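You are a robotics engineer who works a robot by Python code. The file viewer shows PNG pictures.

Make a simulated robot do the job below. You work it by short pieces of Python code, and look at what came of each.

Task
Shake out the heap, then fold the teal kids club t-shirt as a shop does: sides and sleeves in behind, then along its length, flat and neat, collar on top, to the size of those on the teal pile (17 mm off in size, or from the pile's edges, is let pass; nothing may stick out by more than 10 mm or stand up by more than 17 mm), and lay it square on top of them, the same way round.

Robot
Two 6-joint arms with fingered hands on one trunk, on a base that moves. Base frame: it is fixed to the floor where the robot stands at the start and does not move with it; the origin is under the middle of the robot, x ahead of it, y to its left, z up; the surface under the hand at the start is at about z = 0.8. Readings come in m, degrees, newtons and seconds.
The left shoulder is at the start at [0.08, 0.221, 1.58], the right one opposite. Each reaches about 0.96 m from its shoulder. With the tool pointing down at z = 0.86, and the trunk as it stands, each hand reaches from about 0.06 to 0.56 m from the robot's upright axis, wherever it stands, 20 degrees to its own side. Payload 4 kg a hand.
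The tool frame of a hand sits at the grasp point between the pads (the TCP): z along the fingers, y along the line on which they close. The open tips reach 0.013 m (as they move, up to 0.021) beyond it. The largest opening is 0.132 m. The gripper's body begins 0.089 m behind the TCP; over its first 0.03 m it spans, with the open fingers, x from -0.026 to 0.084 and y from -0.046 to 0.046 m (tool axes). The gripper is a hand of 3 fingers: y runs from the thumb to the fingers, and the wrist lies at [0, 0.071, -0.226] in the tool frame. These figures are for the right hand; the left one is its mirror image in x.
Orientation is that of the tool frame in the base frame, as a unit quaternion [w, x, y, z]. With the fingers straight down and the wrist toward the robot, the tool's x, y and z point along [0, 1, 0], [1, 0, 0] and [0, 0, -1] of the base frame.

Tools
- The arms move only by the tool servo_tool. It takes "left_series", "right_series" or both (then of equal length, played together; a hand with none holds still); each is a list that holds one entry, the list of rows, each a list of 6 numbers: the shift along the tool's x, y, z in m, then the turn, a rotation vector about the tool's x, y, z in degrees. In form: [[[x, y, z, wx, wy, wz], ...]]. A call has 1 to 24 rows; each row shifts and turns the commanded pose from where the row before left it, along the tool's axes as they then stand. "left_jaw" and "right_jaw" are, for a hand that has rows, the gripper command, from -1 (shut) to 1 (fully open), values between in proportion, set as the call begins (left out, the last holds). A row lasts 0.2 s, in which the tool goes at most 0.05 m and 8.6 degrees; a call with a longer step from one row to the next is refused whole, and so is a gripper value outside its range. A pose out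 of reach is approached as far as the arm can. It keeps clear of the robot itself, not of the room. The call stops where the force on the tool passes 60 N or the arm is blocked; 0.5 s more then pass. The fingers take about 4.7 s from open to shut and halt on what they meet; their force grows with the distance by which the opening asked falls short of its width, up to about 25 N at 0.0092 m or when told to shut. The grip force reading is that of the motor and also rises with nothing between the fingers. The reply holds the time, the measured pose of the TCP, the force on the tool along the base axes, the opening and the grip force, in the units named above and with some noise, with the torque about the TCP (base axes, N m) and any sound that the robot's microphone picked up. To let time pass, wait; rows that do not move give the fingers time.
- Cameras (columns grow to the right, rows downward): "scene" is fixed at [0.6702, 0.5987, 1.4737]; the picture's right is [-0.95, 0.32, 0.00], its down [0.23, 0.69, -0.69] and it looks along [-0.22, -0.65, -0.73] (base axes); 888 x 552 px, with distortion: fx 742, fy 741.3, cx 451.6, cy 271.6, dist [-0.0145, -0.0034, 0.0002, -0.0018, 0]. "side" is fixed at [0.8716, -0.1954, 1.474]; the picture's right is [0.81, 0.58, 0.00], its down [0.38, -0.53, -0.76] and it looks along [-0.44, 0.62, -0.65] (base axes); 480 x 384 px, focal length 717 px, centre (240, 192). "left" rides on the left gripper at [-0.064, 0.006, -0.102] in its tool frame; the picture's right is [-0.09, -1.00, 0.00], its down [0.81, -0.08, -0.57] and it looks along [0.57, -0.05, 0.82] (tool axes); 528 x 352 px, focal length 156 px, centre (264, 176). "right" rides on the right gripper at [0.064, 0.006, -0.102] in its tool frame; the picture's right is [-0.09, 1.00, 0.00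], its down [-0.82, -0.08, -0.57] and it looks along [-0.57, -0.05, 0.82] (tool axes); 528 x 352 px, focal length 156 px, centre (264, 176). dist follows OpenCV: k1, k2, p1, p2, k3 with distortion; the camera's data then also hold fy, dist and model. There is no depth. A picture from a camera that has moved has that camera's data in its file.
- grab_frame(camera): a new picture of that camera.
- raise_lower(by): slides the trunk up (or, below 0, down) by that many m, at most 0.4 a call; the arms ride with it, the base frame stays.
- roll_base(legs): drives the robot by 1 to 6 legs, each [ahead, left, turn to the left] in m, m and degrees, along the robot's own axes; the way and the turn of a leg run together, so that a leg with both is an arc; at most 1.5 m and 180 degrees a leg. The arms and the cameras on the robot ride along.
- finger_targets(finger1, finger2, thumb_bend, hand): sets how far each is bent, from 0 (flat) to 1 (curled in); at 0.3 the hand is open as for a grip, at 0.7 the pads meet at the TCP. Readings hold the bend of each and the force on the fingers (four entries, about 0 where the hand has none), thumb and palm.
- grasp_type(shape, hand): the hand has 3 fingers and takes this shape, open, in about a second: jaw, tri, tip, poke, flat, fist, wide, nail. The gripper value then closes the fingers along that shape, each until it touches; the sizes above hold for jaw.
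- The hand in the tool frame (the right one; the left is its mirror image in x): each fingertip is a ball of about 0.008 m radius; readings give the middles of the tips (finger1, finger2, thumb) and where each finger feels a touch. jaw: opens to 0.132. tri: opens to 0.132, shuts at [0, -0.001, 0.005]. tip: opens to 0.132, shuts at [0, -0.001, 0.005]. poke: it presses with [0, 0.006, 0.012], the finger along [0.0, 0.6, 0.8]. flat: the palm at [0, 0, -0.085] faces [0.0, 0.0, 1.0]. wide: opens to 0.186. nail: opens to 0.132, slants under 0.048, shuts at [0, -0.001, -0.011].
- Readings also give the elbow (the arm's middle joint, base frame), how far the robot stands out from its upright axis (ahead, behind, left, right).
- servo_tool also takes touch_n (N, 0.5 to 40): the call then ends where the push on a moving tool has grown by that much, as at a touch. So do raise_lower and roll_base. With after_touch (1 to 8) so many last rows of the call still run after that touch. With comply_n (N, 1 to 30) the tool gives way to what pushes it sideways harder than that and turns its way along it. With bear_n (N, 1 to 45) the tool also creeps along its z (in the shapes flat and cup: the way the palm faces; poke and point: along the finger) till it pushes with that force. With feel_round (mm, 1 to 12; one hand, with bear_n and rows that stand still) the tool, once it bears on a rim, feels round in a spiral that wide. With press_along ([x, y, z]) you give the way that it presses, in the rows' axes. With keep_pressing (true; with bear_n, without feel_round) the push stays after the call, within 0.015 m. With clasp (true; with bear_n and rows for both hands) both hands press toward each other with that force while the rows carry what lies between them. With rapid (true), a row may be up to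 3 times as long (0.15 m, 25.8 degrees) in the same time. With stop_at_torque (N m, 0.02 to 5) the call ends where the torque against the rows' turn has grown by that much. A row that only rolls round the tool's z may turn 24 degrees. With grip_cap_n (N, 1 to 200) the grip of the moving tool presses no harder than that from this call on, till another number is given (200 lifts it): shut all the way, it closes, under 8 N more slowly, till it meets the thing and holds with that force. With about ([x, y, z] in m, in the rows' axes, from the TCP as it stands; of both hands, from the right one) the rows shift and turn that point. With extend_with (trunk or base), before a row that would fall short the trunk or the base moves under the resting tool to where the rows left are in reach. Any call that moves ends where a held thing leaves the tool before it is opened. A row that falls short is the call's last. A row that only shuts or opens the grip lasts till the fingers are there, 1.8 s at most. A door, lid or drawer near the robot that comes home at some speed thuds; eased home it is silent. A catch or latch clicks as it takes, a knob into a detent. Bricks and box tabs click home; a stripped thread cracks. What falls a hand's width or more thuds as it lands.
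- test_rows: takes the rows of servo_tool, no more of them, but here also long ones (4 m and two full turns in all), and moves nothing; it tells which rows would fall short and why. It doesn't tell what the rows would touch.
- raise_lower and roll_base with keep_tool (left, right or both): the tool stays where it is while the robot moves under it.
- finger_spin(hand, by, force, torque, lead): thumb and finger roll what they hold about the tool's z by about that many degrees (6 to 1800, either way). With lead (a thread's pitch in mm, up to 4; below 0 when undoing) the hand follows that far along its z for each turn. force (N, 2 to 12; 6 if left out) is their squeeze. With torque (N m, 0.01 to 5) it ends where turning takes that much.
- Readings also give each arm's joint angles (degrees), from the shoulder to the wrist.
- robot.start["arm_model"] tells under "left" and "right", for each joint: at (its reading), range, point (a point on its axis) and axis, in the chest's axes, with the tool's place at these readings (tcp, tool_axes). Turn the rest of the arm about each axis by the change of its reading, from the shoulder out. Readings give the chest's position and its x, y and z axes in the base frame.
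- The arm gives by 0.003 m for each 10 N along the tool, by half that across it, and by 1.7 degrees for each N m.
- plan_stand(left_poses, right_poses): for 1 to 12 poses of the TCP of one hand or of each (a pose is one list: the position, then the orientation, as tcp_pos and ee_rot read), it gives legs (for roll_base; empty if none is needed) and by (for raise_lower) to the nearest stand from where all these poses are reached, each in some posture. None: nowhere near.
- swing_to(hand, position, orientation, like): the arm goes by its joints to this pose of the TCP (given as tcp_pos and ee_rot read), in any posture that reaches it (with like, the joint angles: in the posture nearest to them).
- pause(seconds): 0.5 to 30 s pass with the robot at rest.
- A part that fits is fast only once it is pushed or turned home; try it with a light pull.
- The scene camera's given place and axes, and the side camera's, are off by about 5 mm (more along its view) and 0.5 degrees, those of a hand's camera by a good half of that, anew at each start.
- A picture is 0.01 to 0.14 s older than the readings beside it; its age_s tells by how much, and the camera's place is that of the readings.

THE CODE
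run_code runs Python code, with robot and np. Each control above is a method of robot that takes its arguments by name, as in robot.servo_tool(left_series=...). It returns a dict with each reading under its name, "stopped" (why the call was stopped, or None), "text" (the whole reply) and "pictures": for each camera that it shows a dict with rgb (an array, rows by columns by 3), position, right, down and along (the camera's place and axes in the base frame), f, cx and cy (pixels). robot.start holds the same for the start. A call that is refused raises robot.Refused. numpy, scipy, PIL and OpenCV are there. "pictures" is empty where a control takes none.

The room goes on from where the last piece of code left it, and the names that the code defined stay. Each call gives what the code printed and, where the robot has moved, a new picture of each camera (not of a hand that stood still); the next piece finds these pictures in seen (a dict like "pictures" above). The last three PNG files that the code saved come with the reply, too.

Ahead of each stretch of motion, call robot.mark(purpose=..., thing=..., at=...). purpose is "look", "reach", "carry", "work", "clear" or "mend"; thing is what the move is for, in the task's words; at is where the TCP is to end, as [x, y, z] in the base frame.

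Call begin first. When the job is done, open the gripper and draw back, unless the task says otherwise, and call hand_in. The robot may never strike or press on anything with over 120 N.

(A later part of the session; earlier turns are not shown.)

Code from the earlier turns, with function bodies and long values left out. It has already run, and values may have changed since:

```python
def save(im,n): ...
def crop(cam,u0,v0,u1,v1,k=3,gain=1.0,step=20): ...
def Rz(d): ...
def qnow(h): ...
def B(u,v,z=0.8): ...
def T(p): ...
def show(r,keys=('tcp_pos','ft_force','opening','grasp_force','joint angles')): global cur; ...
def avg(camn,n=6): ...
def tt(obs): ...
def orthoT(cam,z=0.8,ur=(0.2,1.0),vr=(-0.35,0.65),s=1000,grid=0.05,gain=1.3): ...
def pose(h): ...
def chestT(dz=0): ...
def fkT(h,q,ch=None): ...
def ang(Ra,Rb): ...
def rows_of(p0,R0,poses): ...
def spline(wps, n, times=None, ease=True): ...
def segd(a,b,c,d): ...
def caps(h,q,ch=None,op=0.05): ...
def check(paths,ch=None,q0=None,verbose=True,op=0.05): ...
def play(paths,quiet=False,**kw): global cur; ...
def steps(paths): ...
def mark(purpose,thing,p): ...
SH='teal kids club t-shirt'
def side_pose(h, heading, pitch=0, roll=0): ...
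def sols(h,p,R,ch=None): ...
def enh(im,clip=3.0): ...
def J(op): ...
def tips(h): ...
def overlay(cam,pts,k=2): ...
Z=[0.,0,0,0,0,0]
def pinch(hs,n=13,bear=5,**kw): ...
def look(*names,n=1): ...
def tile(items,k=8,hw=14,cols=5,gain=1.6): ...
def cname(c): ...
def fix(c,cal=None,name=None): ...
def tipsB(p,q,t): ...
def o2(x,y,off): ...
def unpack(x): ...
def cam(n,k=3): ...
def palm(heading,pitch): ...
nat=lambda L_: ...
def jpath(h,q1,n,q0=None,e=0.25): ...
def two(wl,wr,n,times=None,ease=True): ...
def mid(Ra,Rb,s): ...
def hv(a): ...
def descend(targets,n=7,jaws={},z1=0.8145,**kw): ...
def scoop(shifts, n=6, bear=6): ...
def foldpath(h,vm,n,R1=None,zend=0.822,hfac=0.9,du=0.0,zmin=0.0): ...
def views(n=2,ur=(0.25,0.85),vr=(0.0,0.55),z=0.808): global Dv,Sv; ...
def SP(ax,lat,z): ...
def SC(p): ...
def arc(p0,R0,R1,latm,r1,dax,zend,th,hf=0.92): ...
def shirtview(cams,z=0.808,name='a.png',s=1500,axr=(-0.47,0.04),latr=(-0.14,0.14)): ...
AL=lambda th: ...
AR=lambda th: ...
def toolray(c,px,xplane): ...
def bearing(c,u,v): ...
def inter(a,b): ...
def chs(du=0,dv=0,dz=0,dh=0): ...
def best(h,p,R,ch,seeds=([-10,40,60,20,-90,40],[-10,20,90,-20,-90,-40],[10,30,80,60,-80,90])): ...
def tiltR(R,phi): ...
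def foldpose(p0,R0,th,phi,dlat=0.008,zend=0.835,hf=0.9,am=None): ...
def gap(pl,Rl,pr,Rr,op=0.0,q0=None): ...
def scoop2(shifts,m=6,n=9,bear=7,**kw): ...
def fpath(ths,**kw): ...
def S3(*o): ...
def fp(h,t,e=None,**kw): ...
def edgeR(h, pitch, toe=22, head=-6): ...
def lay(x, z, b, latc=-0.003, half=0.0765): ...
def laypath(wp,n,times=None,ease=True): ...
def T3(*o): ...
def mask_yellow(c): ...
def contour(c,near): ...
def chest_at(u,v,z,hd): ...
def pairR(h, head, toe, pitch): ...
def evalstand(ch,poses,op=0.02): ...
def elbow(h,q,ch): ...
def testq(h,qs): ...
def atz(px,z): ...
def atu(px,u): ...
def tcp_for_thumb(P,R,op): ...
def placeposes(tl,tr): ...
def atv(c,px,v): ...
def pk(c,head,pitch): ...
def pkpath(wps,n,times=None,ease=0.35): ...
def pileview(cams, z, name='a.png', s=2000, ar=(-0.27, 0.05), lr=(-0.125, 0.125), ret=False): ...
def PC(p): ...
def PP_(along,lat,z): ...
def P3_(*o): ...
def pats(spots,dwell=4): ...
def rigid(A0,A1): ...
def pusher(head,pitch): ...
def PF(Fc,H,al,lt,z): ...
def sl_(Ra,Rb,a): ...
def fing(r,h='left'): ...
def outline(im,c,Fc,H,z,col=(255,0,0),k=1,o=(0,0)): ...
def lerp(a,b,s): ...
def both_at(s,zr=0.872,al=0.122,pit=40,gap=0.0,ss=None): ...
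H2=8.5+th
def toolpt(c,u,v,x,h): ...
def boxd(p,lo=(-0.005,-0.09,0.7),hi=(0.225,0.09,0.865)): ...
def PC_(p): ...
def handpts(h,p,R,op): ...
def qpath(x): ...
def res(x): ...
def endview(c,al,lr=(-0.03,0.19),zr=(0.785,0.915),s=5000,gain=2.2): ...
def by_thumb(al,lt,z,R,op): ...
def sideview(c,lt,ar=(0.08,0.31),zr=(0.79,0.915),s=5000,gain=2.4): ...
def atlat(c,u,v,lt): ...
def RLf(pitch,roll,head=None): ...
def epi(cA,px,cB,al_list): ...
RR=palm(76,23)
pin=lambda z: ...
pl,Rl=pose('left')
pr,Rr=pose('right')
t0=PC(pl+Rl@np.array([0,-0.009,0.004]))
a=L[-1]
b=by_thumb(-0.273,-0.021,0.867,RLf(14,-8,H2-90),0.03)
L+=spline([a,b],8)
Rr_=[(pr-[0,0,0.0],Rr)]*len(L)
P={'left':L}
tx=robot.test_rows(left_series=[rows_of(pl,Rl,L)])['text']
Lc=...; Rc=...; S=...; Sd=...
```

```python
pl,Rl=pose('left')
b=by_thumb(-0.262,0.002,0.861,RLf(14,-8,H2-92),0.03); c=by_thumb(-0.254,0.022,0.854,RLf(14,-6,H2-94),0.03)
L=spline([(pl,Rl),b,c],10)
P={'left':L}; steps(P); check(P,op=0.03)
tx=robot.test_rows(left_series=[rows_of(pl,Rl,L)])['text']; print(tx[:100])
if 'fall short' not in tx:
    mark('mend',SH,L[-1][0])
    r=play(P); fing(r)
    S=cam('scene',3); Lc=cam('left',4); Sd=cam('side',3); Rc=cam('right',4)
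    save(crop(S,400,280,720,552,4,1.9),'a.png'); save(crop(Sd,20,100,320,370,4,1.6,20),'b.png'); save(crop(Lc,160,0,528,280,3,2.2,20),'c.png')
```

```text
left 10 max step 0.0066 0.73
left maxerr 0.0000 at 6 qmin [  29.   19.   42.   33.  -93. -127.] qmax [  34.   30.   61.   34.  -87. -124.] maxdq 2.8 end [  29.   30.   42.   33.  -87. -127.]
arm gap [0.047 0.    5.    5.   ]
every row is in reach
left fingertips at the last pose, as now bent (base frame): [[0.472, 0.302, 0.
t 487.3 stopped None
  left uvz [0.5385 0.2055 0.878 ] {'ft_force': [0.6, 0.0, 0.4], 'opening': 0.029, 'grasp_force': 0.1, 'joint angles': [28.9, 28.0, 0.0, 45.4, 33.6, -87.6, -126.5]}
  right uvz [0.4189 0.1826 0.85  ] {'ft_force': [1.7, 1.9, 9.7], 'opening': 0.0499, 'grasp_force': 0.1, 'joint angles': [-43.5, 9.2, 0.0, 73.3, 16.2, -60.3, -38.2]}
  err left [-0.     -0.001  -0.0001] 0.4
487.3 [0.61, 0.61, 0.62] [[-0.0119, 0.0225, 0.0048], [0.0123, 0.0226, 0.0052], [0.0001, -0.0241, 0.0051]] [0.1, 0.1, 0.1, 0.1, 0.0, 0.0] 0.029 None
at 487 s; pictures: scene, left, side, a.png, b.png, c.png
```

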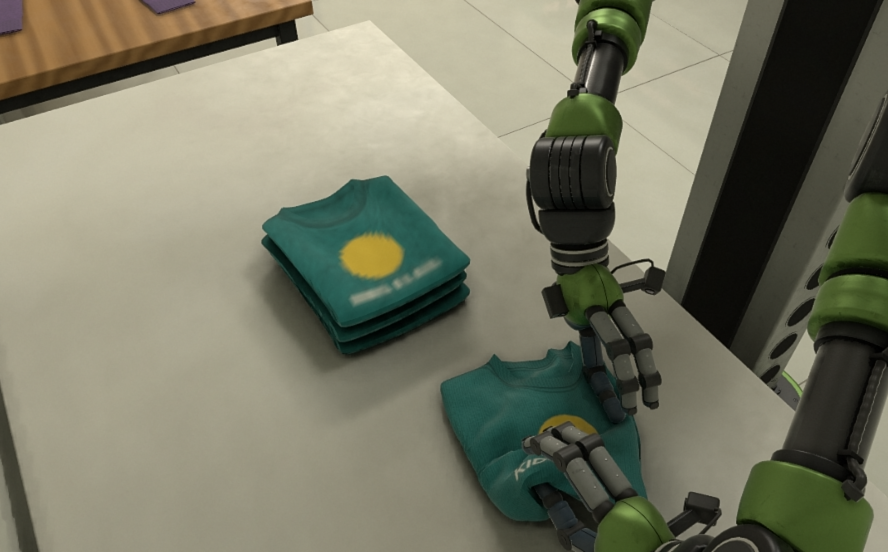

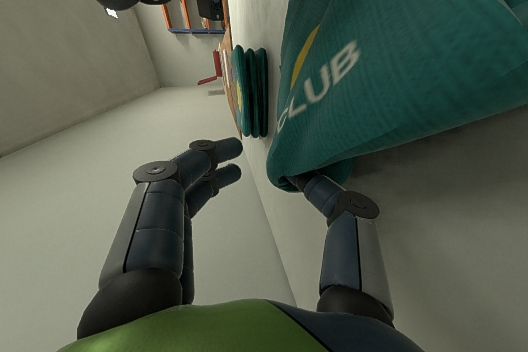

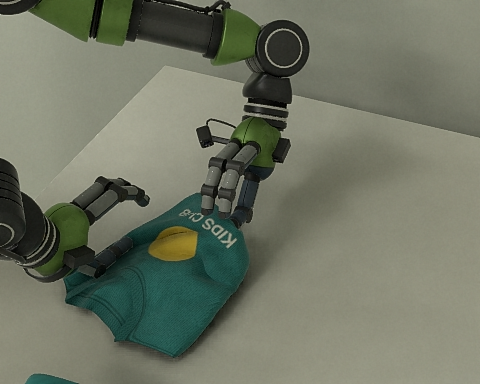

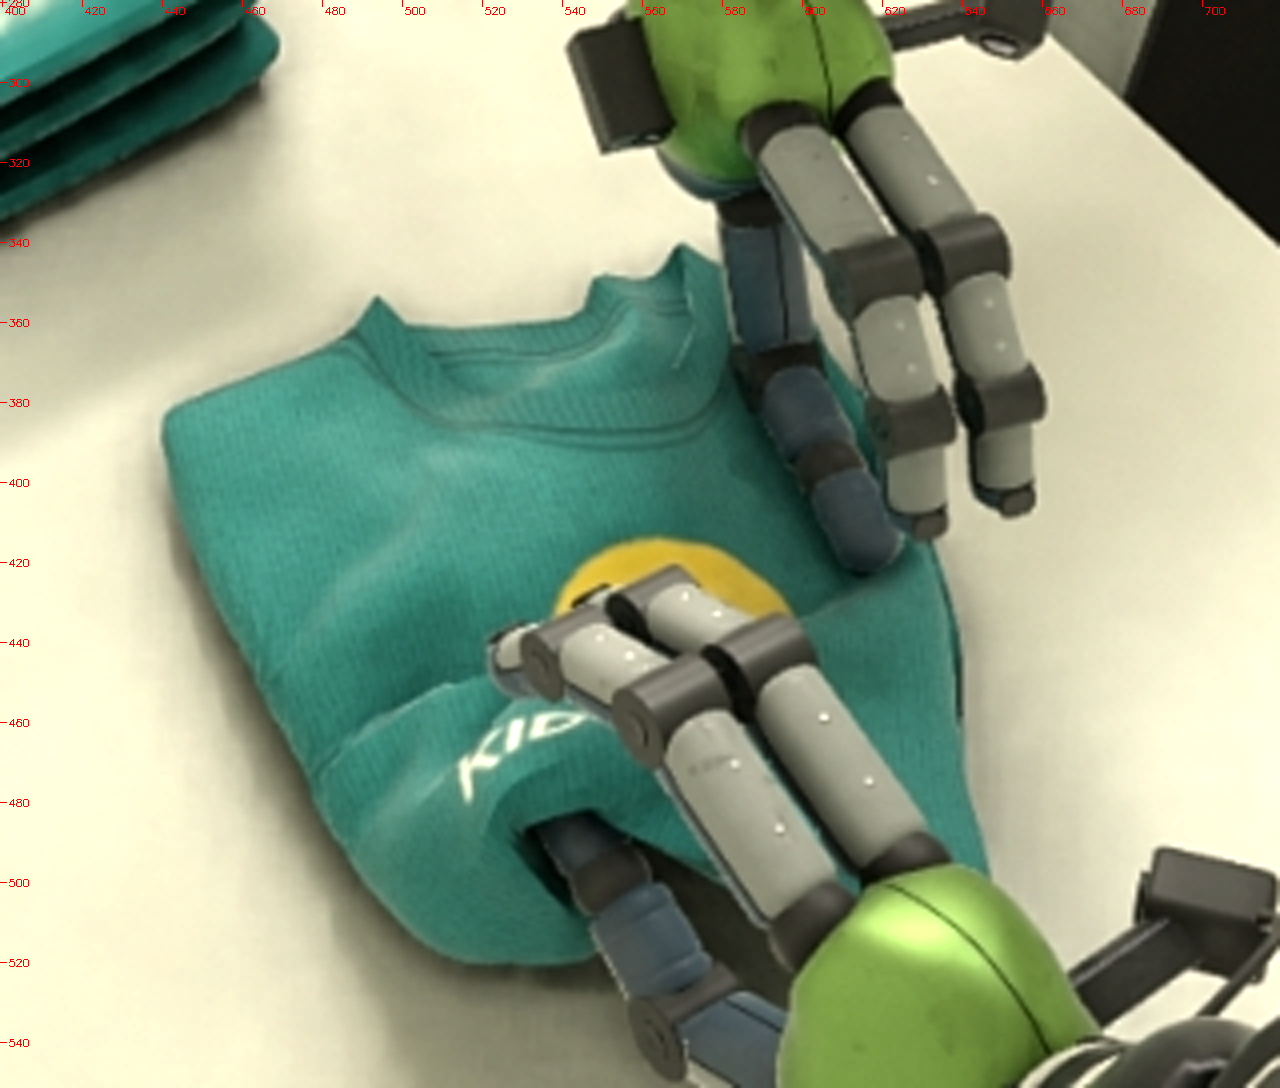

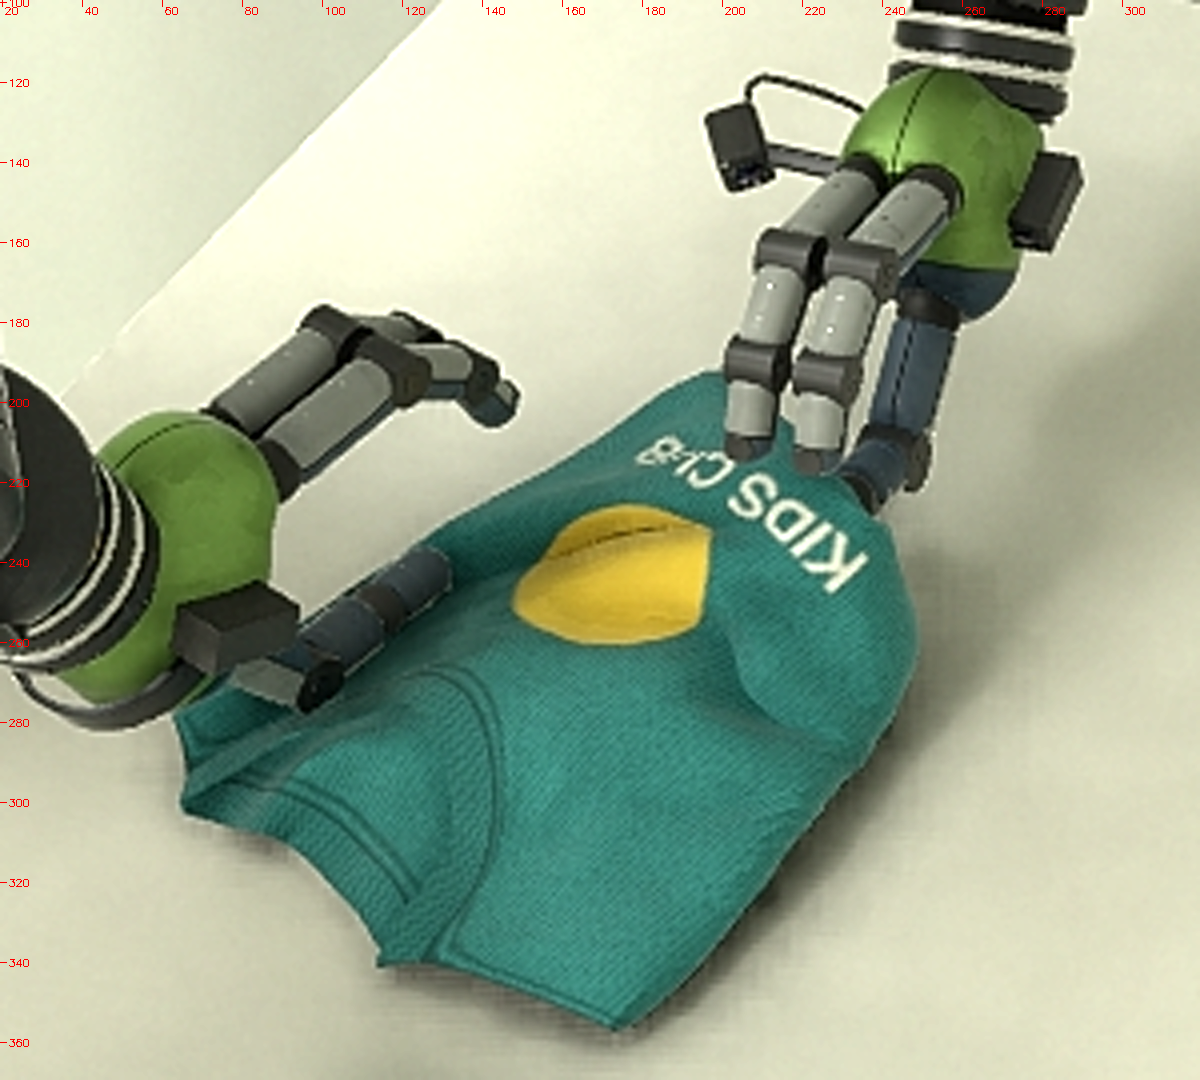

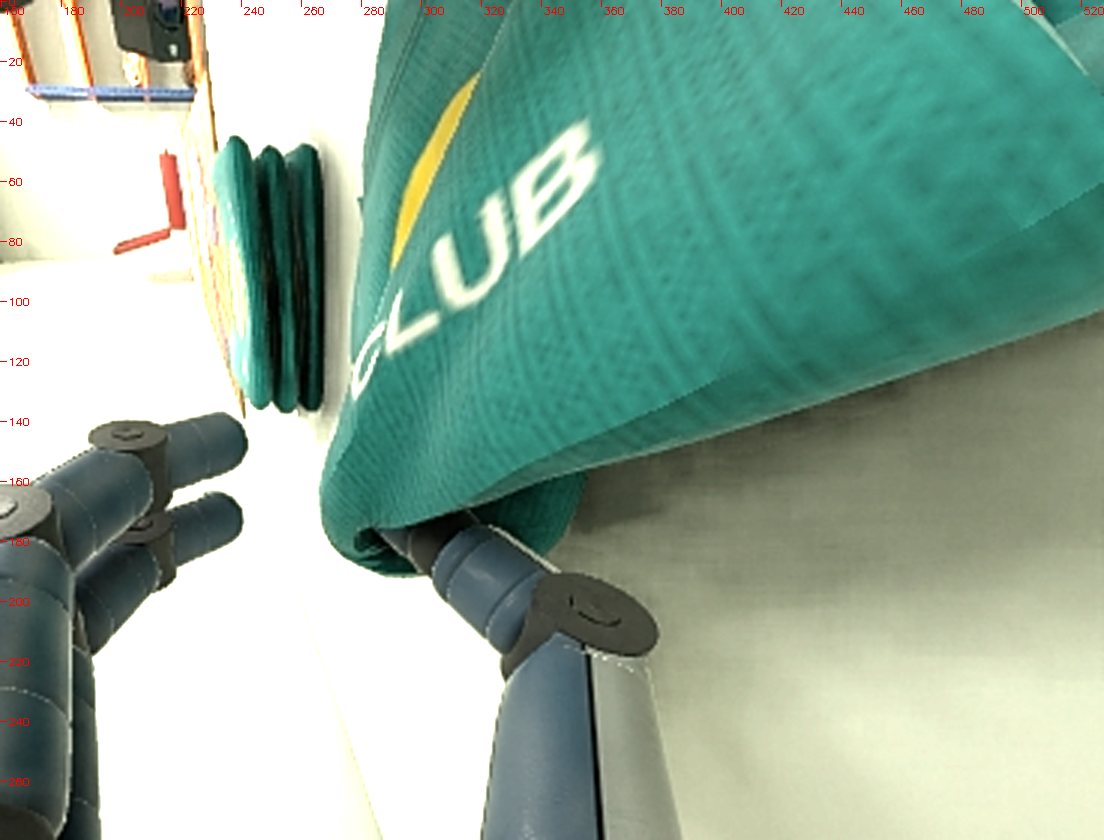

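```python
pl,Rl=pose('left'); print('thumb',PC(pl+Rl@np.array([0,-0.024,0.005])),'Lcam',PC(T(Lc['position'])))
for px in ((354,160),(343,183),(283,180),(290,191),(400,143),(500,115)):
    print(px,[ (a[0],a[1]) for a in epi(Lc,px,S,(-0.32,-0.30,-0.28,-0.265,-0.25,-0.235))])
print('K',P3_((S,516,474),(Sd,229,243)),'S',P3_((Sd,206,224),(Lc,272,140)),'B',P3_((Sd,184,212),(Lc,345,60)))
print('far shoulder',P3_((S,441,384),(Sd,174,356)),'far neck',P3_((S,494,354),(Sd,114,340)),'near neck',P3_((S,570,341),(Sd,66,301)))
print('far edge',P3_((S,478,472),(Sd,236,289)))
save(np.hstack([orthoT(S,0.83,(0.36,0.62),(0.03,0.33),2400,0.02,1.8),orthoT(Sd,0.83,(0.36,0.62),(0.03,0.33),2400,0.02,1.6)]),'a.png')
```

```text
thumb [-0.2521  0.022   0.8537] Lcam [-0.3536 -0.0376  0.8992]
(354, 160) [([-0.32, -0.0159, 0.8636], [623.0, 508.0]), ([-0.3, -0.003, 0.8425], [593.0, 510.0]), ([-0.28, 0.0099, 0.8214], [565.0, 511.0]), ([-0.265, 0.0196, 0.8055], [545.0, 512.0]), ([-0.25, 0.0293, 0.7897], [526.0, 512.0]), ([-0.235, 0.0389, 0.7738], [508.0, 513.0])]
(343, 183) [([-0.32, -0.0079, 0.8652], [617.0, 512.0]), ([-0.3, 0.0098, 0.845], [583.0, 516.0]), ([-0.28, 0.0274, 0.8247], [551.0, 519.0]), ([-0.265, 0.0407, 0.8096], [528.0, 522.0]), ([-0.25, 0.0539, 0.7944], [506.0, 524.0]), ([-0.235, 0.0672, 0.7793], [485.0, 526.0])]
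(283, 180) [([-0.32, -0.0132, 0.8858], [625.0, 498.0]), ([-0.3, 0.0013, 0.8779], [595.0, 494.0]), ([-0.28, 0.0158, 0.87], [566.0, 489.0]), ([-0.265, 0.0267, 0.8641], [545.0, 486.0]), ([-0.25, 0.0375, 0.8581], [525.0, 483.0]), ([-0.235, 0.0484, 0.8522], [505.0, 480.0])]
(290, 191) [([-0.32, -0.0088, 0.8835], [621.0, 502.0]), ([-0.3, 0.0083, 0.8742], [589.0, 500.0]), ([-0.28, 0.0254, 0.8649], [557.0, 498.0]), ([-0.265, 0.0383, 0.8579], [534.0, 496.0]), ([-0.25, 0.0511, 0.8509], [512.0, 495.0]), ([-0.235, 0.064, 0.8439], [491.0, 493.0])]
(400, 143) [([-0.32, -0.0193, 0.8484], [623.0, 514.0]), ([-0.3, -0.0083, 0.8182], [594.0, 518.0]), ([-0.28, 0.0026, 0.788], [567.0, 522.0]), ([-0.265, 0.0108, 0.7653], [548.0, 525.0]), ([-0.25, 0.019, 0.7427], [531.0, 528.0]), ([-0.235, 0.0271, 0.72], [514.0, 530.0])]
(500, 115) [([-0.32, -0.0241, 0.8089], [619.0, 530.0]), ([-0.3, -0.0161, 0.7552], [591.0, 542.0]), ([-0.28, -0.0081, 0.7016], [565.0, 553.0]), ([-0.265, -0.002, 0.6613], [548.0, 560.0]), ([-0.25, 0.004, 0.6211], [532.0, 567.0]), ([-0.235, 0.01, 0.5808], [518.0, 573.0])]
K (array([-0.2373,  0.036 ,  0.8551]), [1.3, 0.9]) S (array([-0.2478,  0.0012,  0.8671]), [0.4, 0.7]) B (array([-0.281 , -0.0433,  0.8442]), [0.6, 2.3])
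far shoulder (array([-0.0905,  0.0225,  0.8109]), [1.5, 1.4]) far neck (array([-0.0889, -0.0513,  0.8078]), [0.6, 0.6]) near neck (array([-0.1224, -0.1343,  0.8059]), [0.9, 0.9])
far edge (array([-0.2011,  0.055 ,  0.8195]), [2.6, 2.1])
at 487 s; pictures: a.png
```

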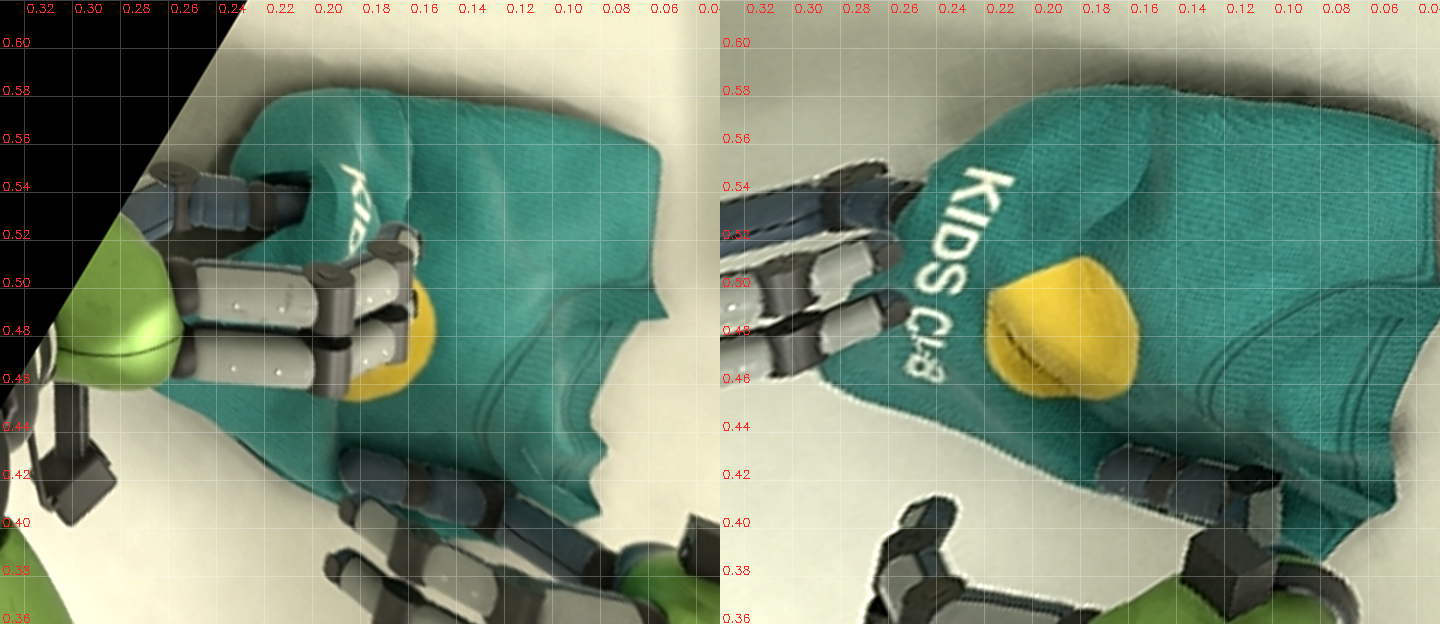

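```python
pl,Rl=pose('left')
c=by_thumb(-0.247,0.047,0.853,RLf(14,-10,H2-95),0.03)
L=spline([(pl,Rl),c],7)
P={'left':L}; steps(P); check(P,op=0.03)
tx=robot.test_rows(left_series=[rows_of(pl,Rl,L)])['text']; print(tx[:100])
if 'fall short' not in tx:
    mark('mend',SH,L[-1][0])
    r=play(P); fing(r)
    S=cam('scene',3); Lc=cam('left',4); Sd=cam('side',3); Rc=cam('right',4)
    save(crop(S,400,280,720,552,4,1.9),'a.png'); save(crop(Sd,20,100,320,370,4,1.6,20),'b.png'); save(crop(Lc,160,0,528,280,3,2.2,20),'c.png')
```

```text
left 7 max step 0.0046 0.72
left maxerr 0.0000 at 0 qmin [  27.   30.   34.   34.  -86. -131.] qmax [  29.   34.   42.   35.  -81. -127.] maxdq 3.2 end [  27.   34.   34.   35.  -81. -131.]
arm gap [0.08 0.   5.   5.  ]
every row is in reach
left fingertips at the last pose, as now bent (base frame): [[0.495, 0.303, 0.
t 489.4 stopped None
  left uvz [0.5626 0.2018 0.877 ] {'ft_force': [0.2, 0.3, 0.2], 'opening': 0.029, 'grasp_force': 0.0, 'joint angles': [27.5, 32.8, 0.0, 36.9, 35.5, -82.1, -130.6]}
  right uvz [0.4189 0.1824 0.8498] {'ft_force': [1.7, 1.3, 9.3], 'opening': 0.0493, 'grasp_force': 0.0, 'joint angles': [-43.5, 9.2, 0.0, 73.3, 16.2, -60.3, -38.2]}
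  err left [0.0004 0.0007 0.0001] 0.3
489.4 [0.61, 0.61, 0.62] [[-0.0119, 0.0225, 0.0048], [0.0123, 0.0226, 0.0052], [0.0001, -0.0241, 0.0051]] [0.0, 0.0, 0.0, 0.0, 0.0, 0.0] 0.029 None
at 489 s; pictures: scene, left, side, a.png, b.png, c.png
```

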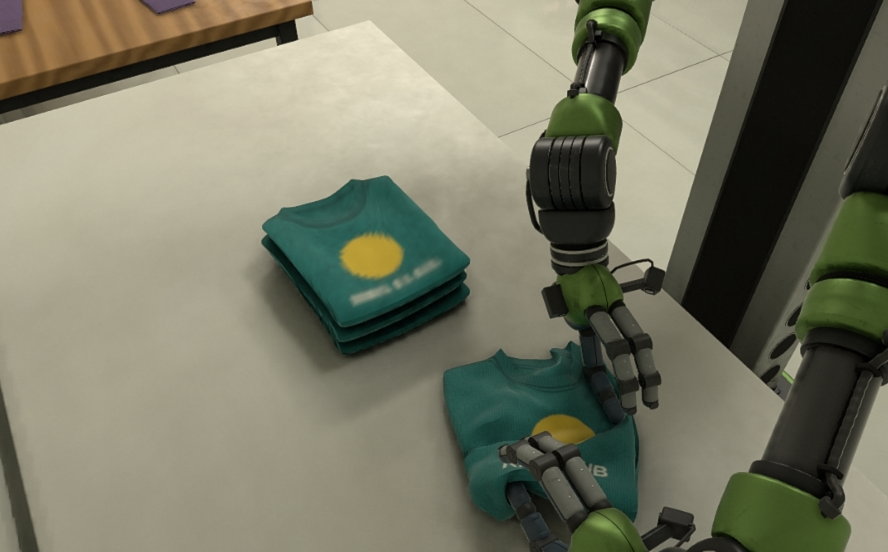

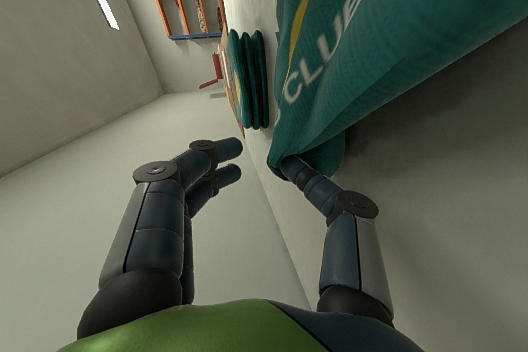

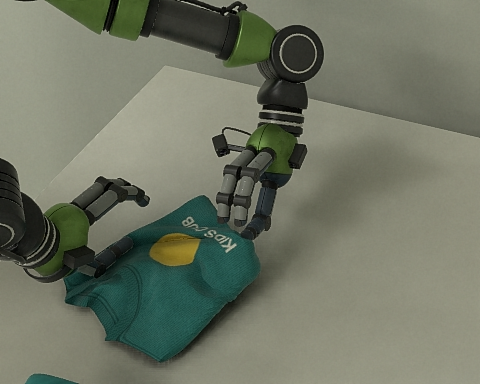

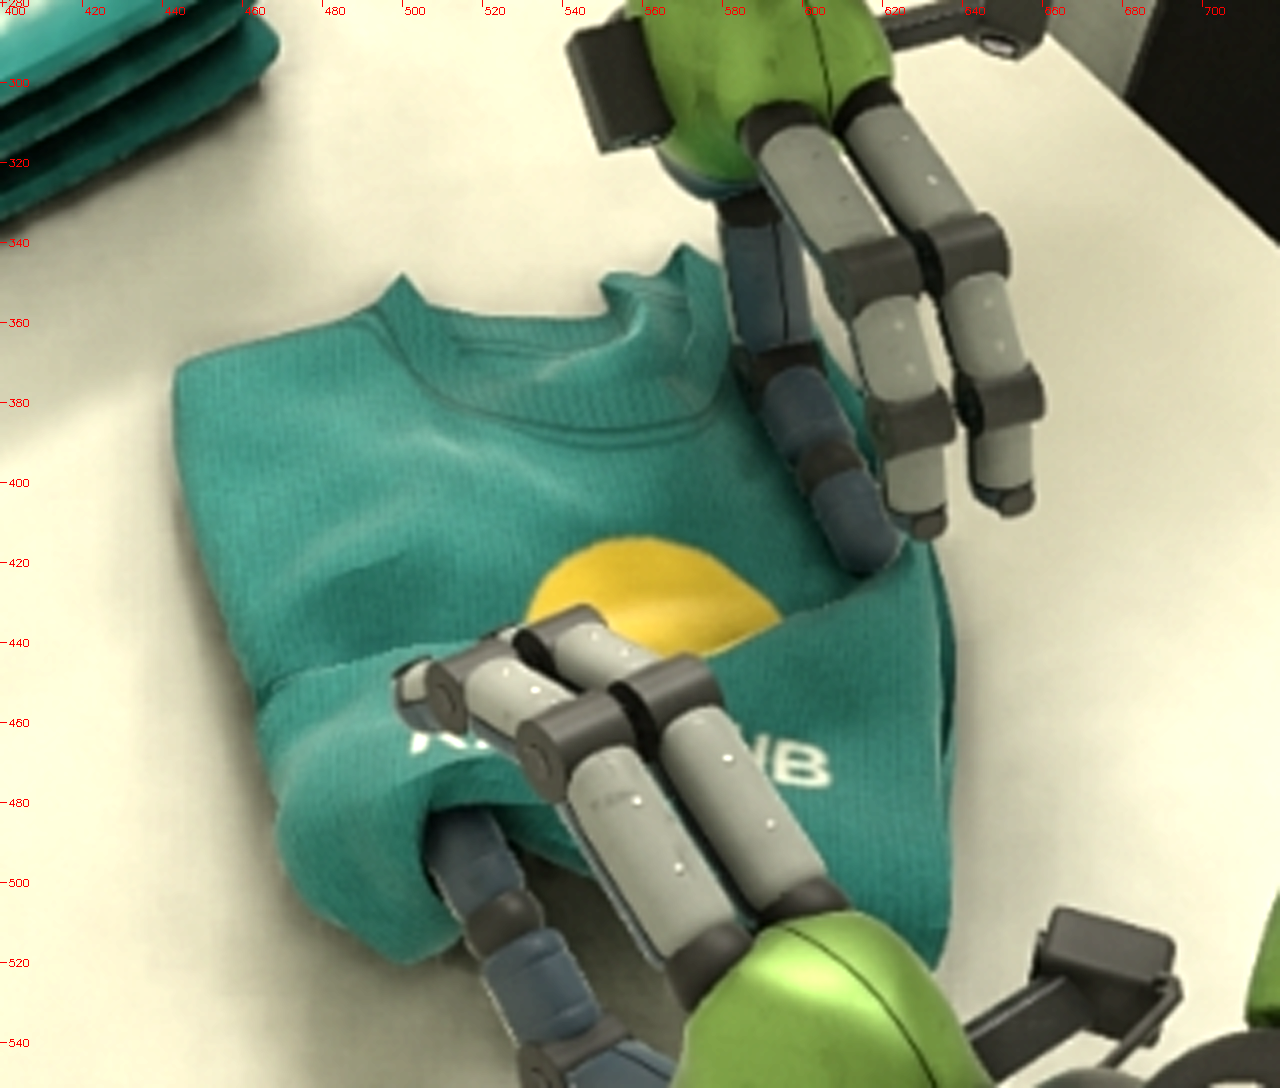

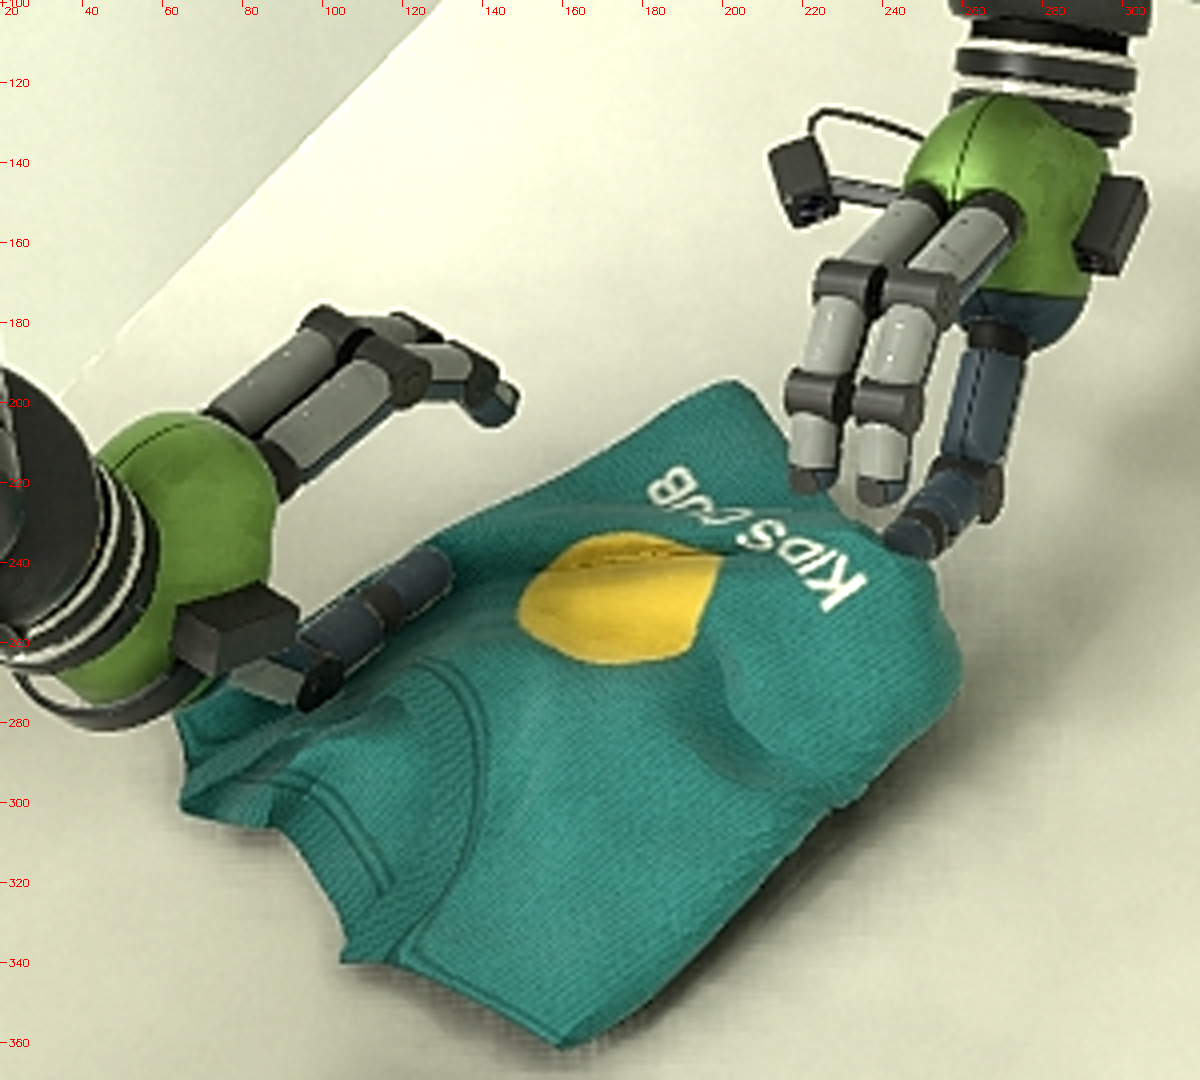

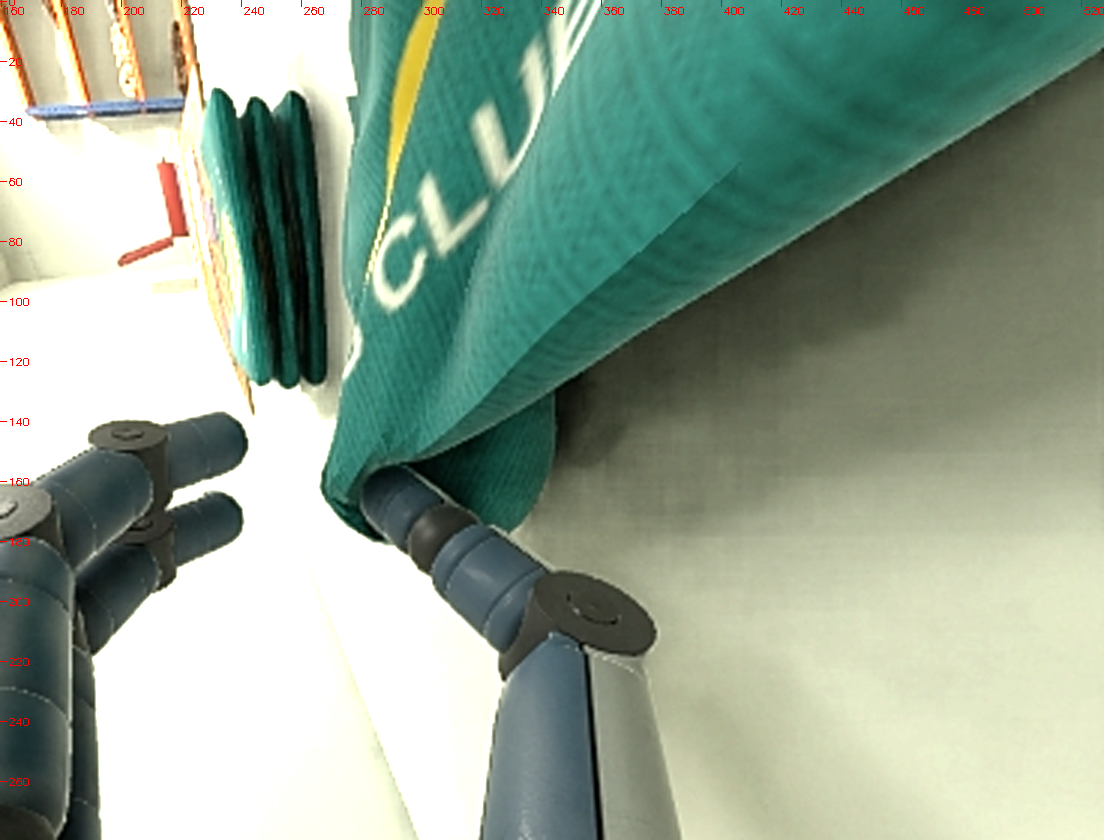

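```python
pl,Rl=pose('left'); Rq=RLf(21,-4,H2-84)
w=[(pl,Rl),by_thumb(-0.257,0.038,0.838,mid(Rl,Rq,0.4),0.046),by_thumb(-0.256,0.029,0.818,Rq,0.06),by_thumb(-0.228,0.029,0.8155,Rq,0.06),by_thumb(-0.228,0.062,0.815,Rq,0.06),by_thumb(-0.234,0.10,0.817,Rq,0.06)]
L=spline(w,21,times=[0,3,6,10,15,21],ease=False)
P={'left':L}; steps(P); check(P,op=0.06); print(min(min(a[2]-r for a,r in handpts('left',p,R,0.06)) for (p,R) in L[6:]))
tx=robot.test_rows(left_series=[rows_of(pl,Rl,L)])['text']; print(tx[:100])
if 'fall short' not in tx:
    mark('mend',SH,L[-1][0])
    r=play(P,left_jaw=J(0.06)); fing(r)
    S=cam('scene',3); Lc=cam('left',4); Sd=cam('side',3); Rc=cam('right',4)
    save(crop(S,380,280,700,552,4,1.9),'a.png'); save(crop(Sd,20,110,340,384,4,1.6,20),'b.png'); save(crop(Lc,160,0,528,280,3,2.2,20),'c.png')
```

```text
left 21 max step 0.0094 2.9
left maxerr 0.0000 at 13 qmin [  23.   21.   18.   29.  -83. -129.] qmax [  28.   42.   56.   35.  -67. -111.] maxdq 8.2 end [  23.   42.   18.   32.  -67. -118.]
arm gap [0.032 9.    4.    5.   ]
0.8079339193246647
every row is in reach
left fingertips at the last pose, as now bent (base frame): [[0.559, 0.293, 0.
t 494.1 stopped None
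  left uvz [0.6197 0.1827 0.854 ] {'ft_force': [0.2, -0.3, -0.1], 'opening': 0.0595, 'grasp_force': 0.0, 'joint angles': [22.5, 39.3, 0.0, 24.7, 31.6, -70.3, -116.3]}
  right uvz [0.419  0.1826 0.8499] {'ft_force': [1.2, 1.8, 9.7], 'opening': 0.0499, 'grasp_force': 0.0, 'joint angles': [-43.5, 9.2, 0.0, 73.3, 16.2, -60.3, -38.1]}
  err left [ 0.0004 -0.0008 -0.0008] 0.4
494.1 [0.52, 0.52, 0.52] [[-0.0122, 0.0376, 0.0061], [0.0124, 0.0381, 0.0043], [-0.0002, -0.038, 0.004]] [0.1, 0.1, 0.0, 0.0, 0.0, 0.1] 0.0595 None
at 494 s; pictures: scene, left, side, a.png, b.png, c.png
```

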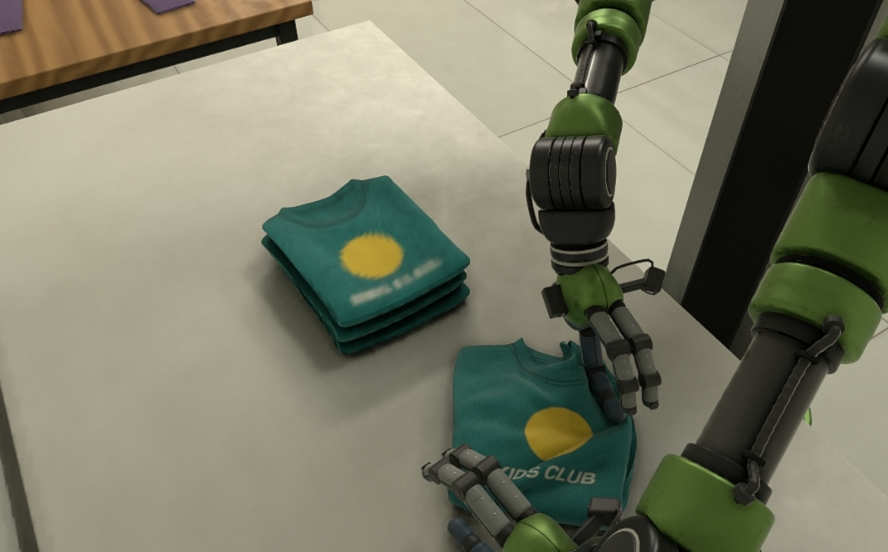

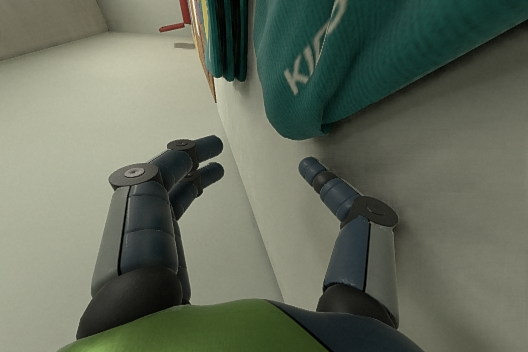

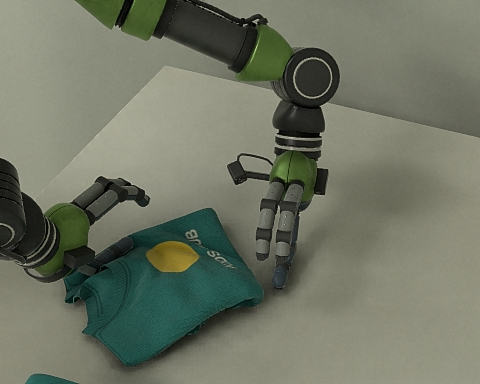

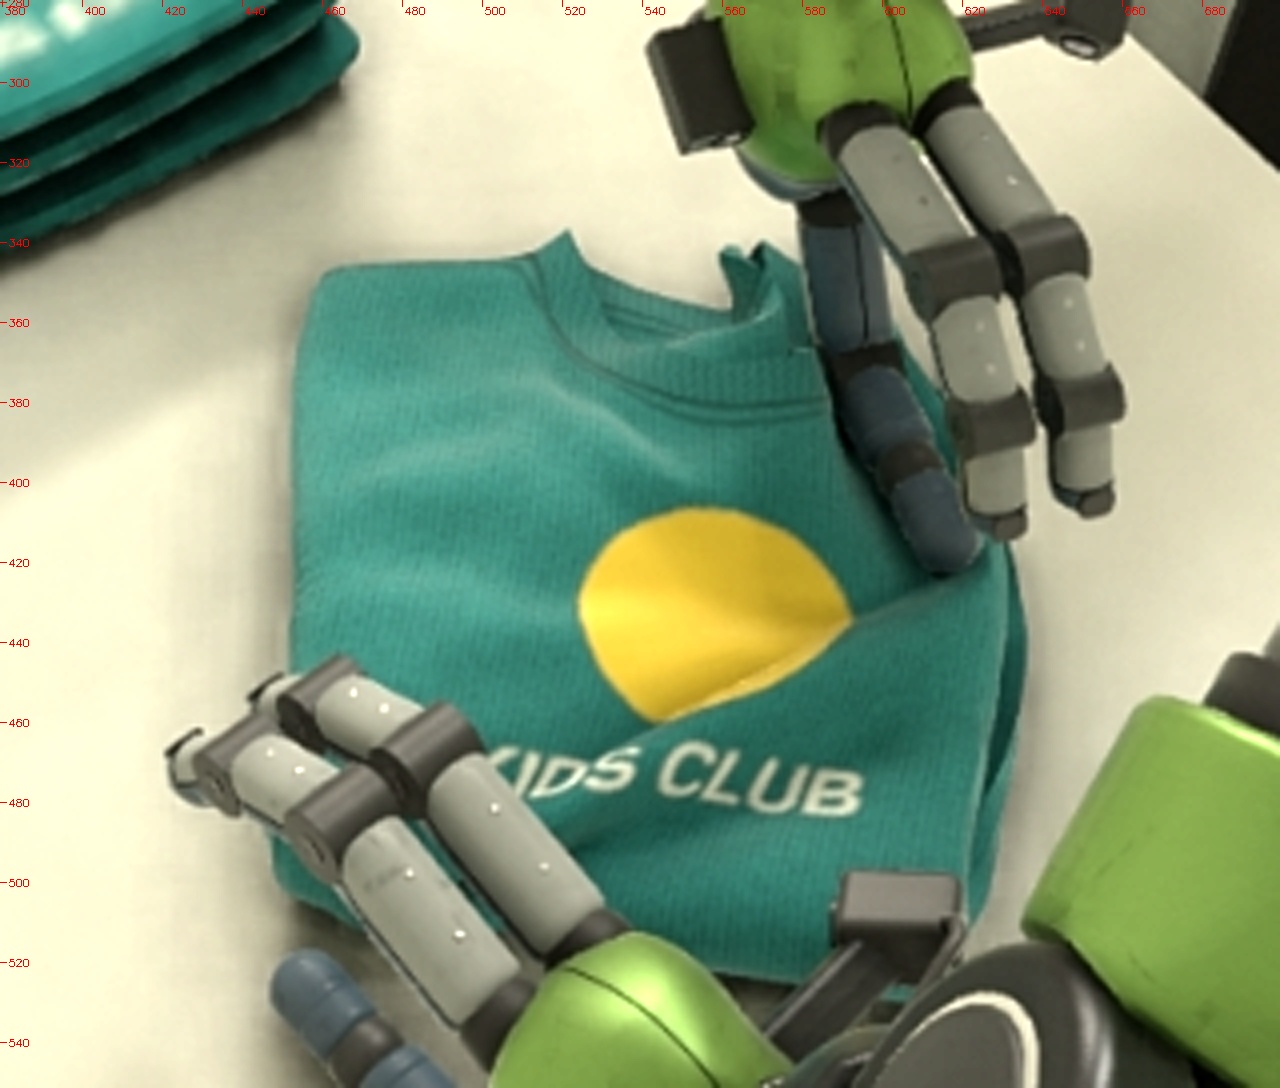

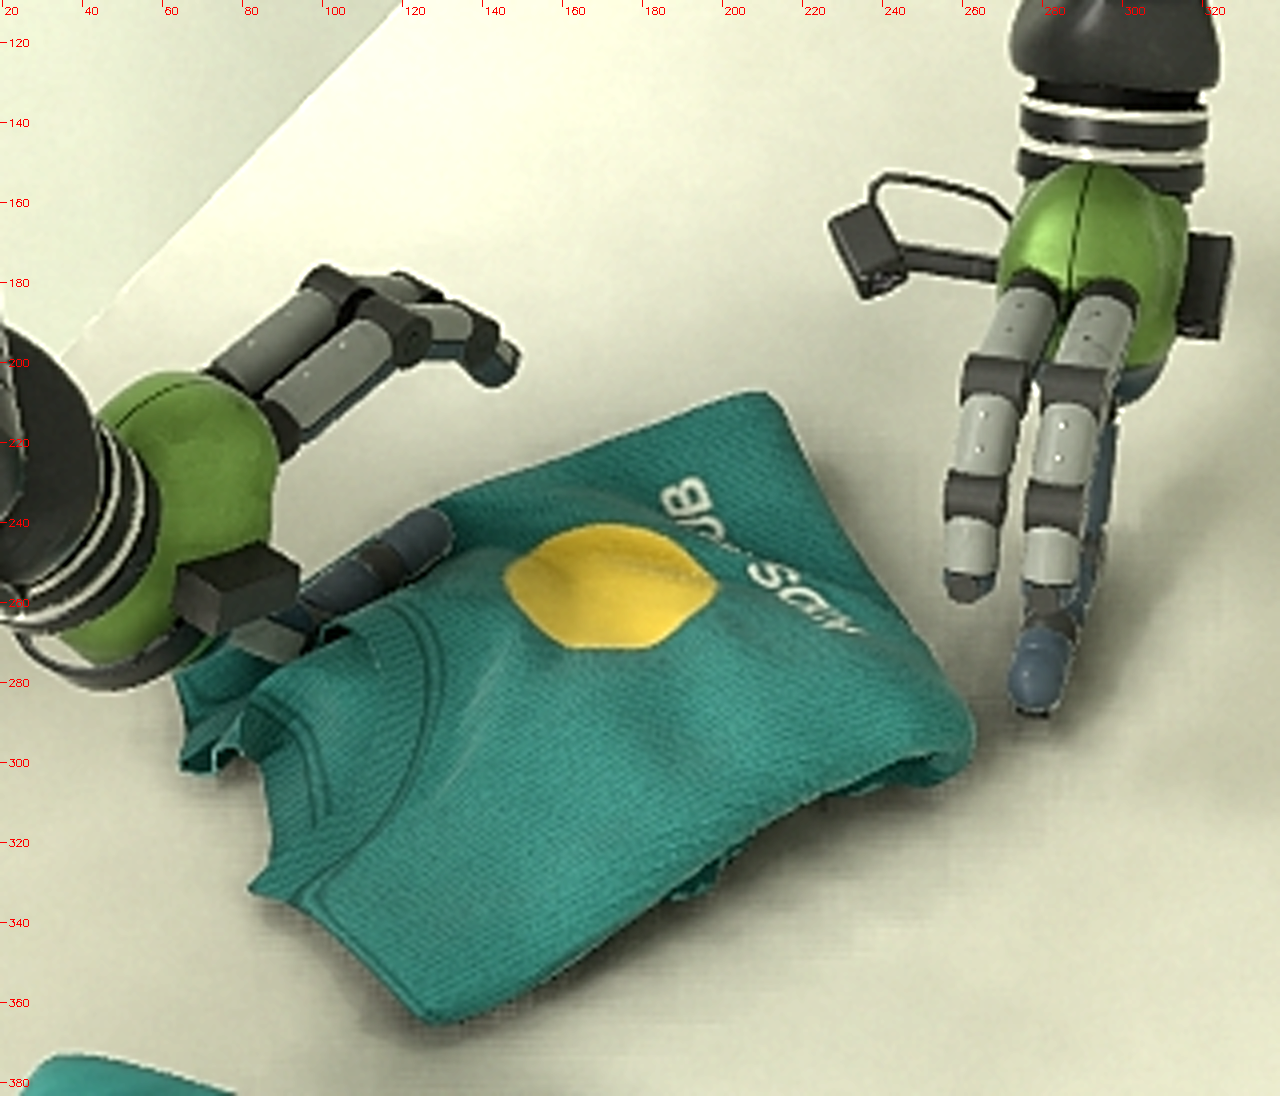

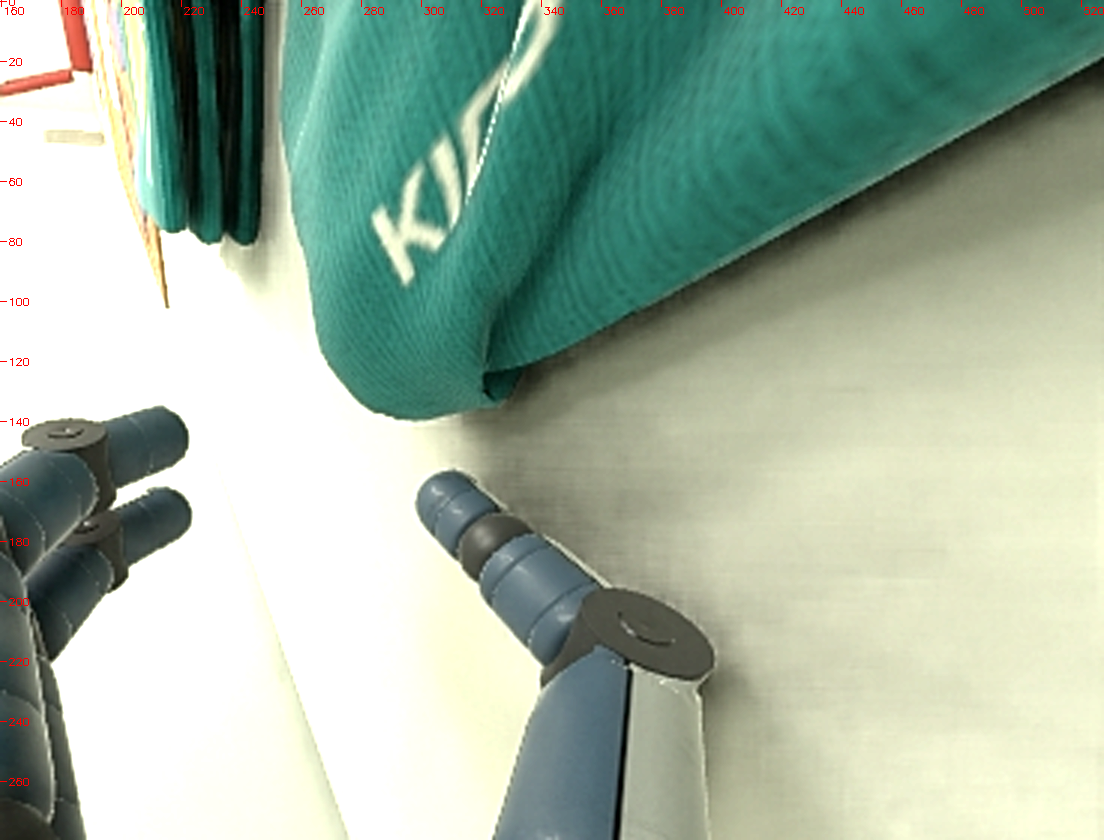

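```python
pl,Rl=pose('left'); pr,Rr=pose('right')
tip=pr+Rr@np.array([0,-0.034,0.004]); tp0=PC(tip); print(tp0)
def pinR(head,dz=0,d=(0,0)): return by_thumb(tp0[0]+d[0],tp0[1]+d[1],tp0[2]+dz,palm(head,23),0.05)
Rr_=[pinR(h,0.0008) for h in (73,67,61,55,49,44,42)]+[pinR(42,0.006),pinR(42,0.02),pinR(42,0.04,(0.005,-0.005))]
Rr_+=spline([Rr_[-1],(PP_(-0.17,-0.14,0.95),palm(50,35))],5,ease=False)
L=spline([(pl,Rl),(PP_(-0.27,0.10,0.90),RLf(25,0,H2-88)),(PP_(-0.33,0.06,0.96),RLf(35,0,H2-95))],15)
P={'left':L,'right':Rr_}; steps(P); check(P,op=0.06)
tx=robot.test_rows(left_series=[rows_of(pl,Rl,L)],right_series=[rows_of(pr,Rr,Rr_)])['text']; print(tx[:300])
if 'fall short' not in tx:
    mark('mend',SH,Rr_[6][0])
    r=play(P)
    S=cam('scene',4); Lc=cam('left',4); Sd=cam('side',4); Rc=cam('right',4)
    save(crop(S,400,290,720,552,4,1.9),'a.png'); save(crop(Sd,20,150,320,384,4,1.6,20),'b.png'); save(np.vstack([crop(Lc,160,0,460,180,4,2.2,20),crop(Rc,60,80,360,300,4,2.2,20)]),'c.png')
```

```text
[-0.2268 -0.1044  0.8171]
left 15 max step 0.0137 1.86
right 15 max step 0.0212 6.0
left maxerr 0.0000 at 8 qmin [  23.   35.   18.   13. -101. -118.] qmax [  29.   43.   59.   31.  -68. -114.] maxdq 6.7 end [  29.   35.   59.   13. -101. -118.]
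right maxerr 0.0000 at 13 qmin [-56.  -0.  73.  -7. -92. -34.] qmax [-44.   9. 107.  15. -56.  16.] maxdq 10.1 end [-51.  -0. 107.  -0. -92.   1.]
arm gap [0.093 0.    4.    5.   ]
every row is in reach
left fingertips at the last pose, as now bent (base frame): [[0.493, 0.374, 0.988], [0.516, 0.378, 0.989], [0.496, 0.42, 0.927]]
right fingertips at the last pose, as now bent (base frame): [[0.351, 0.216, 0.97], [0.373, 0.206, 0.97], [0.344, 0.177, 0.916]]
t 497.6 stopped None
  left uvz [0.5727 0.2865 0.9607] {'ft_force': [0.4, -0.1, 0.6], 'opening': 0.0595, 'grasp_force': 0.1, 'joint angles': [28.7, 33.1, 0.0, 61.9, 13.3, -102.1, -117.1]}
  right uvz [0.3838 0.1124 0.9463] {'ft_force': [2.4, 1.7, 0.3], 'opening': 0.0498, 'grasp_force': 0.1, 'joint angles': [-51.5, -1.4, 0.0, 107.5, 0.0, -90.7, 0.8]}
  err left [-0.0013 -0.0005  0.0007] 0.4
  err right [-0.0011 -0.0017 -0.0037] 0.5
at 498 s; pictures: scene, right, left, side, a.png, b.png, c.png
```

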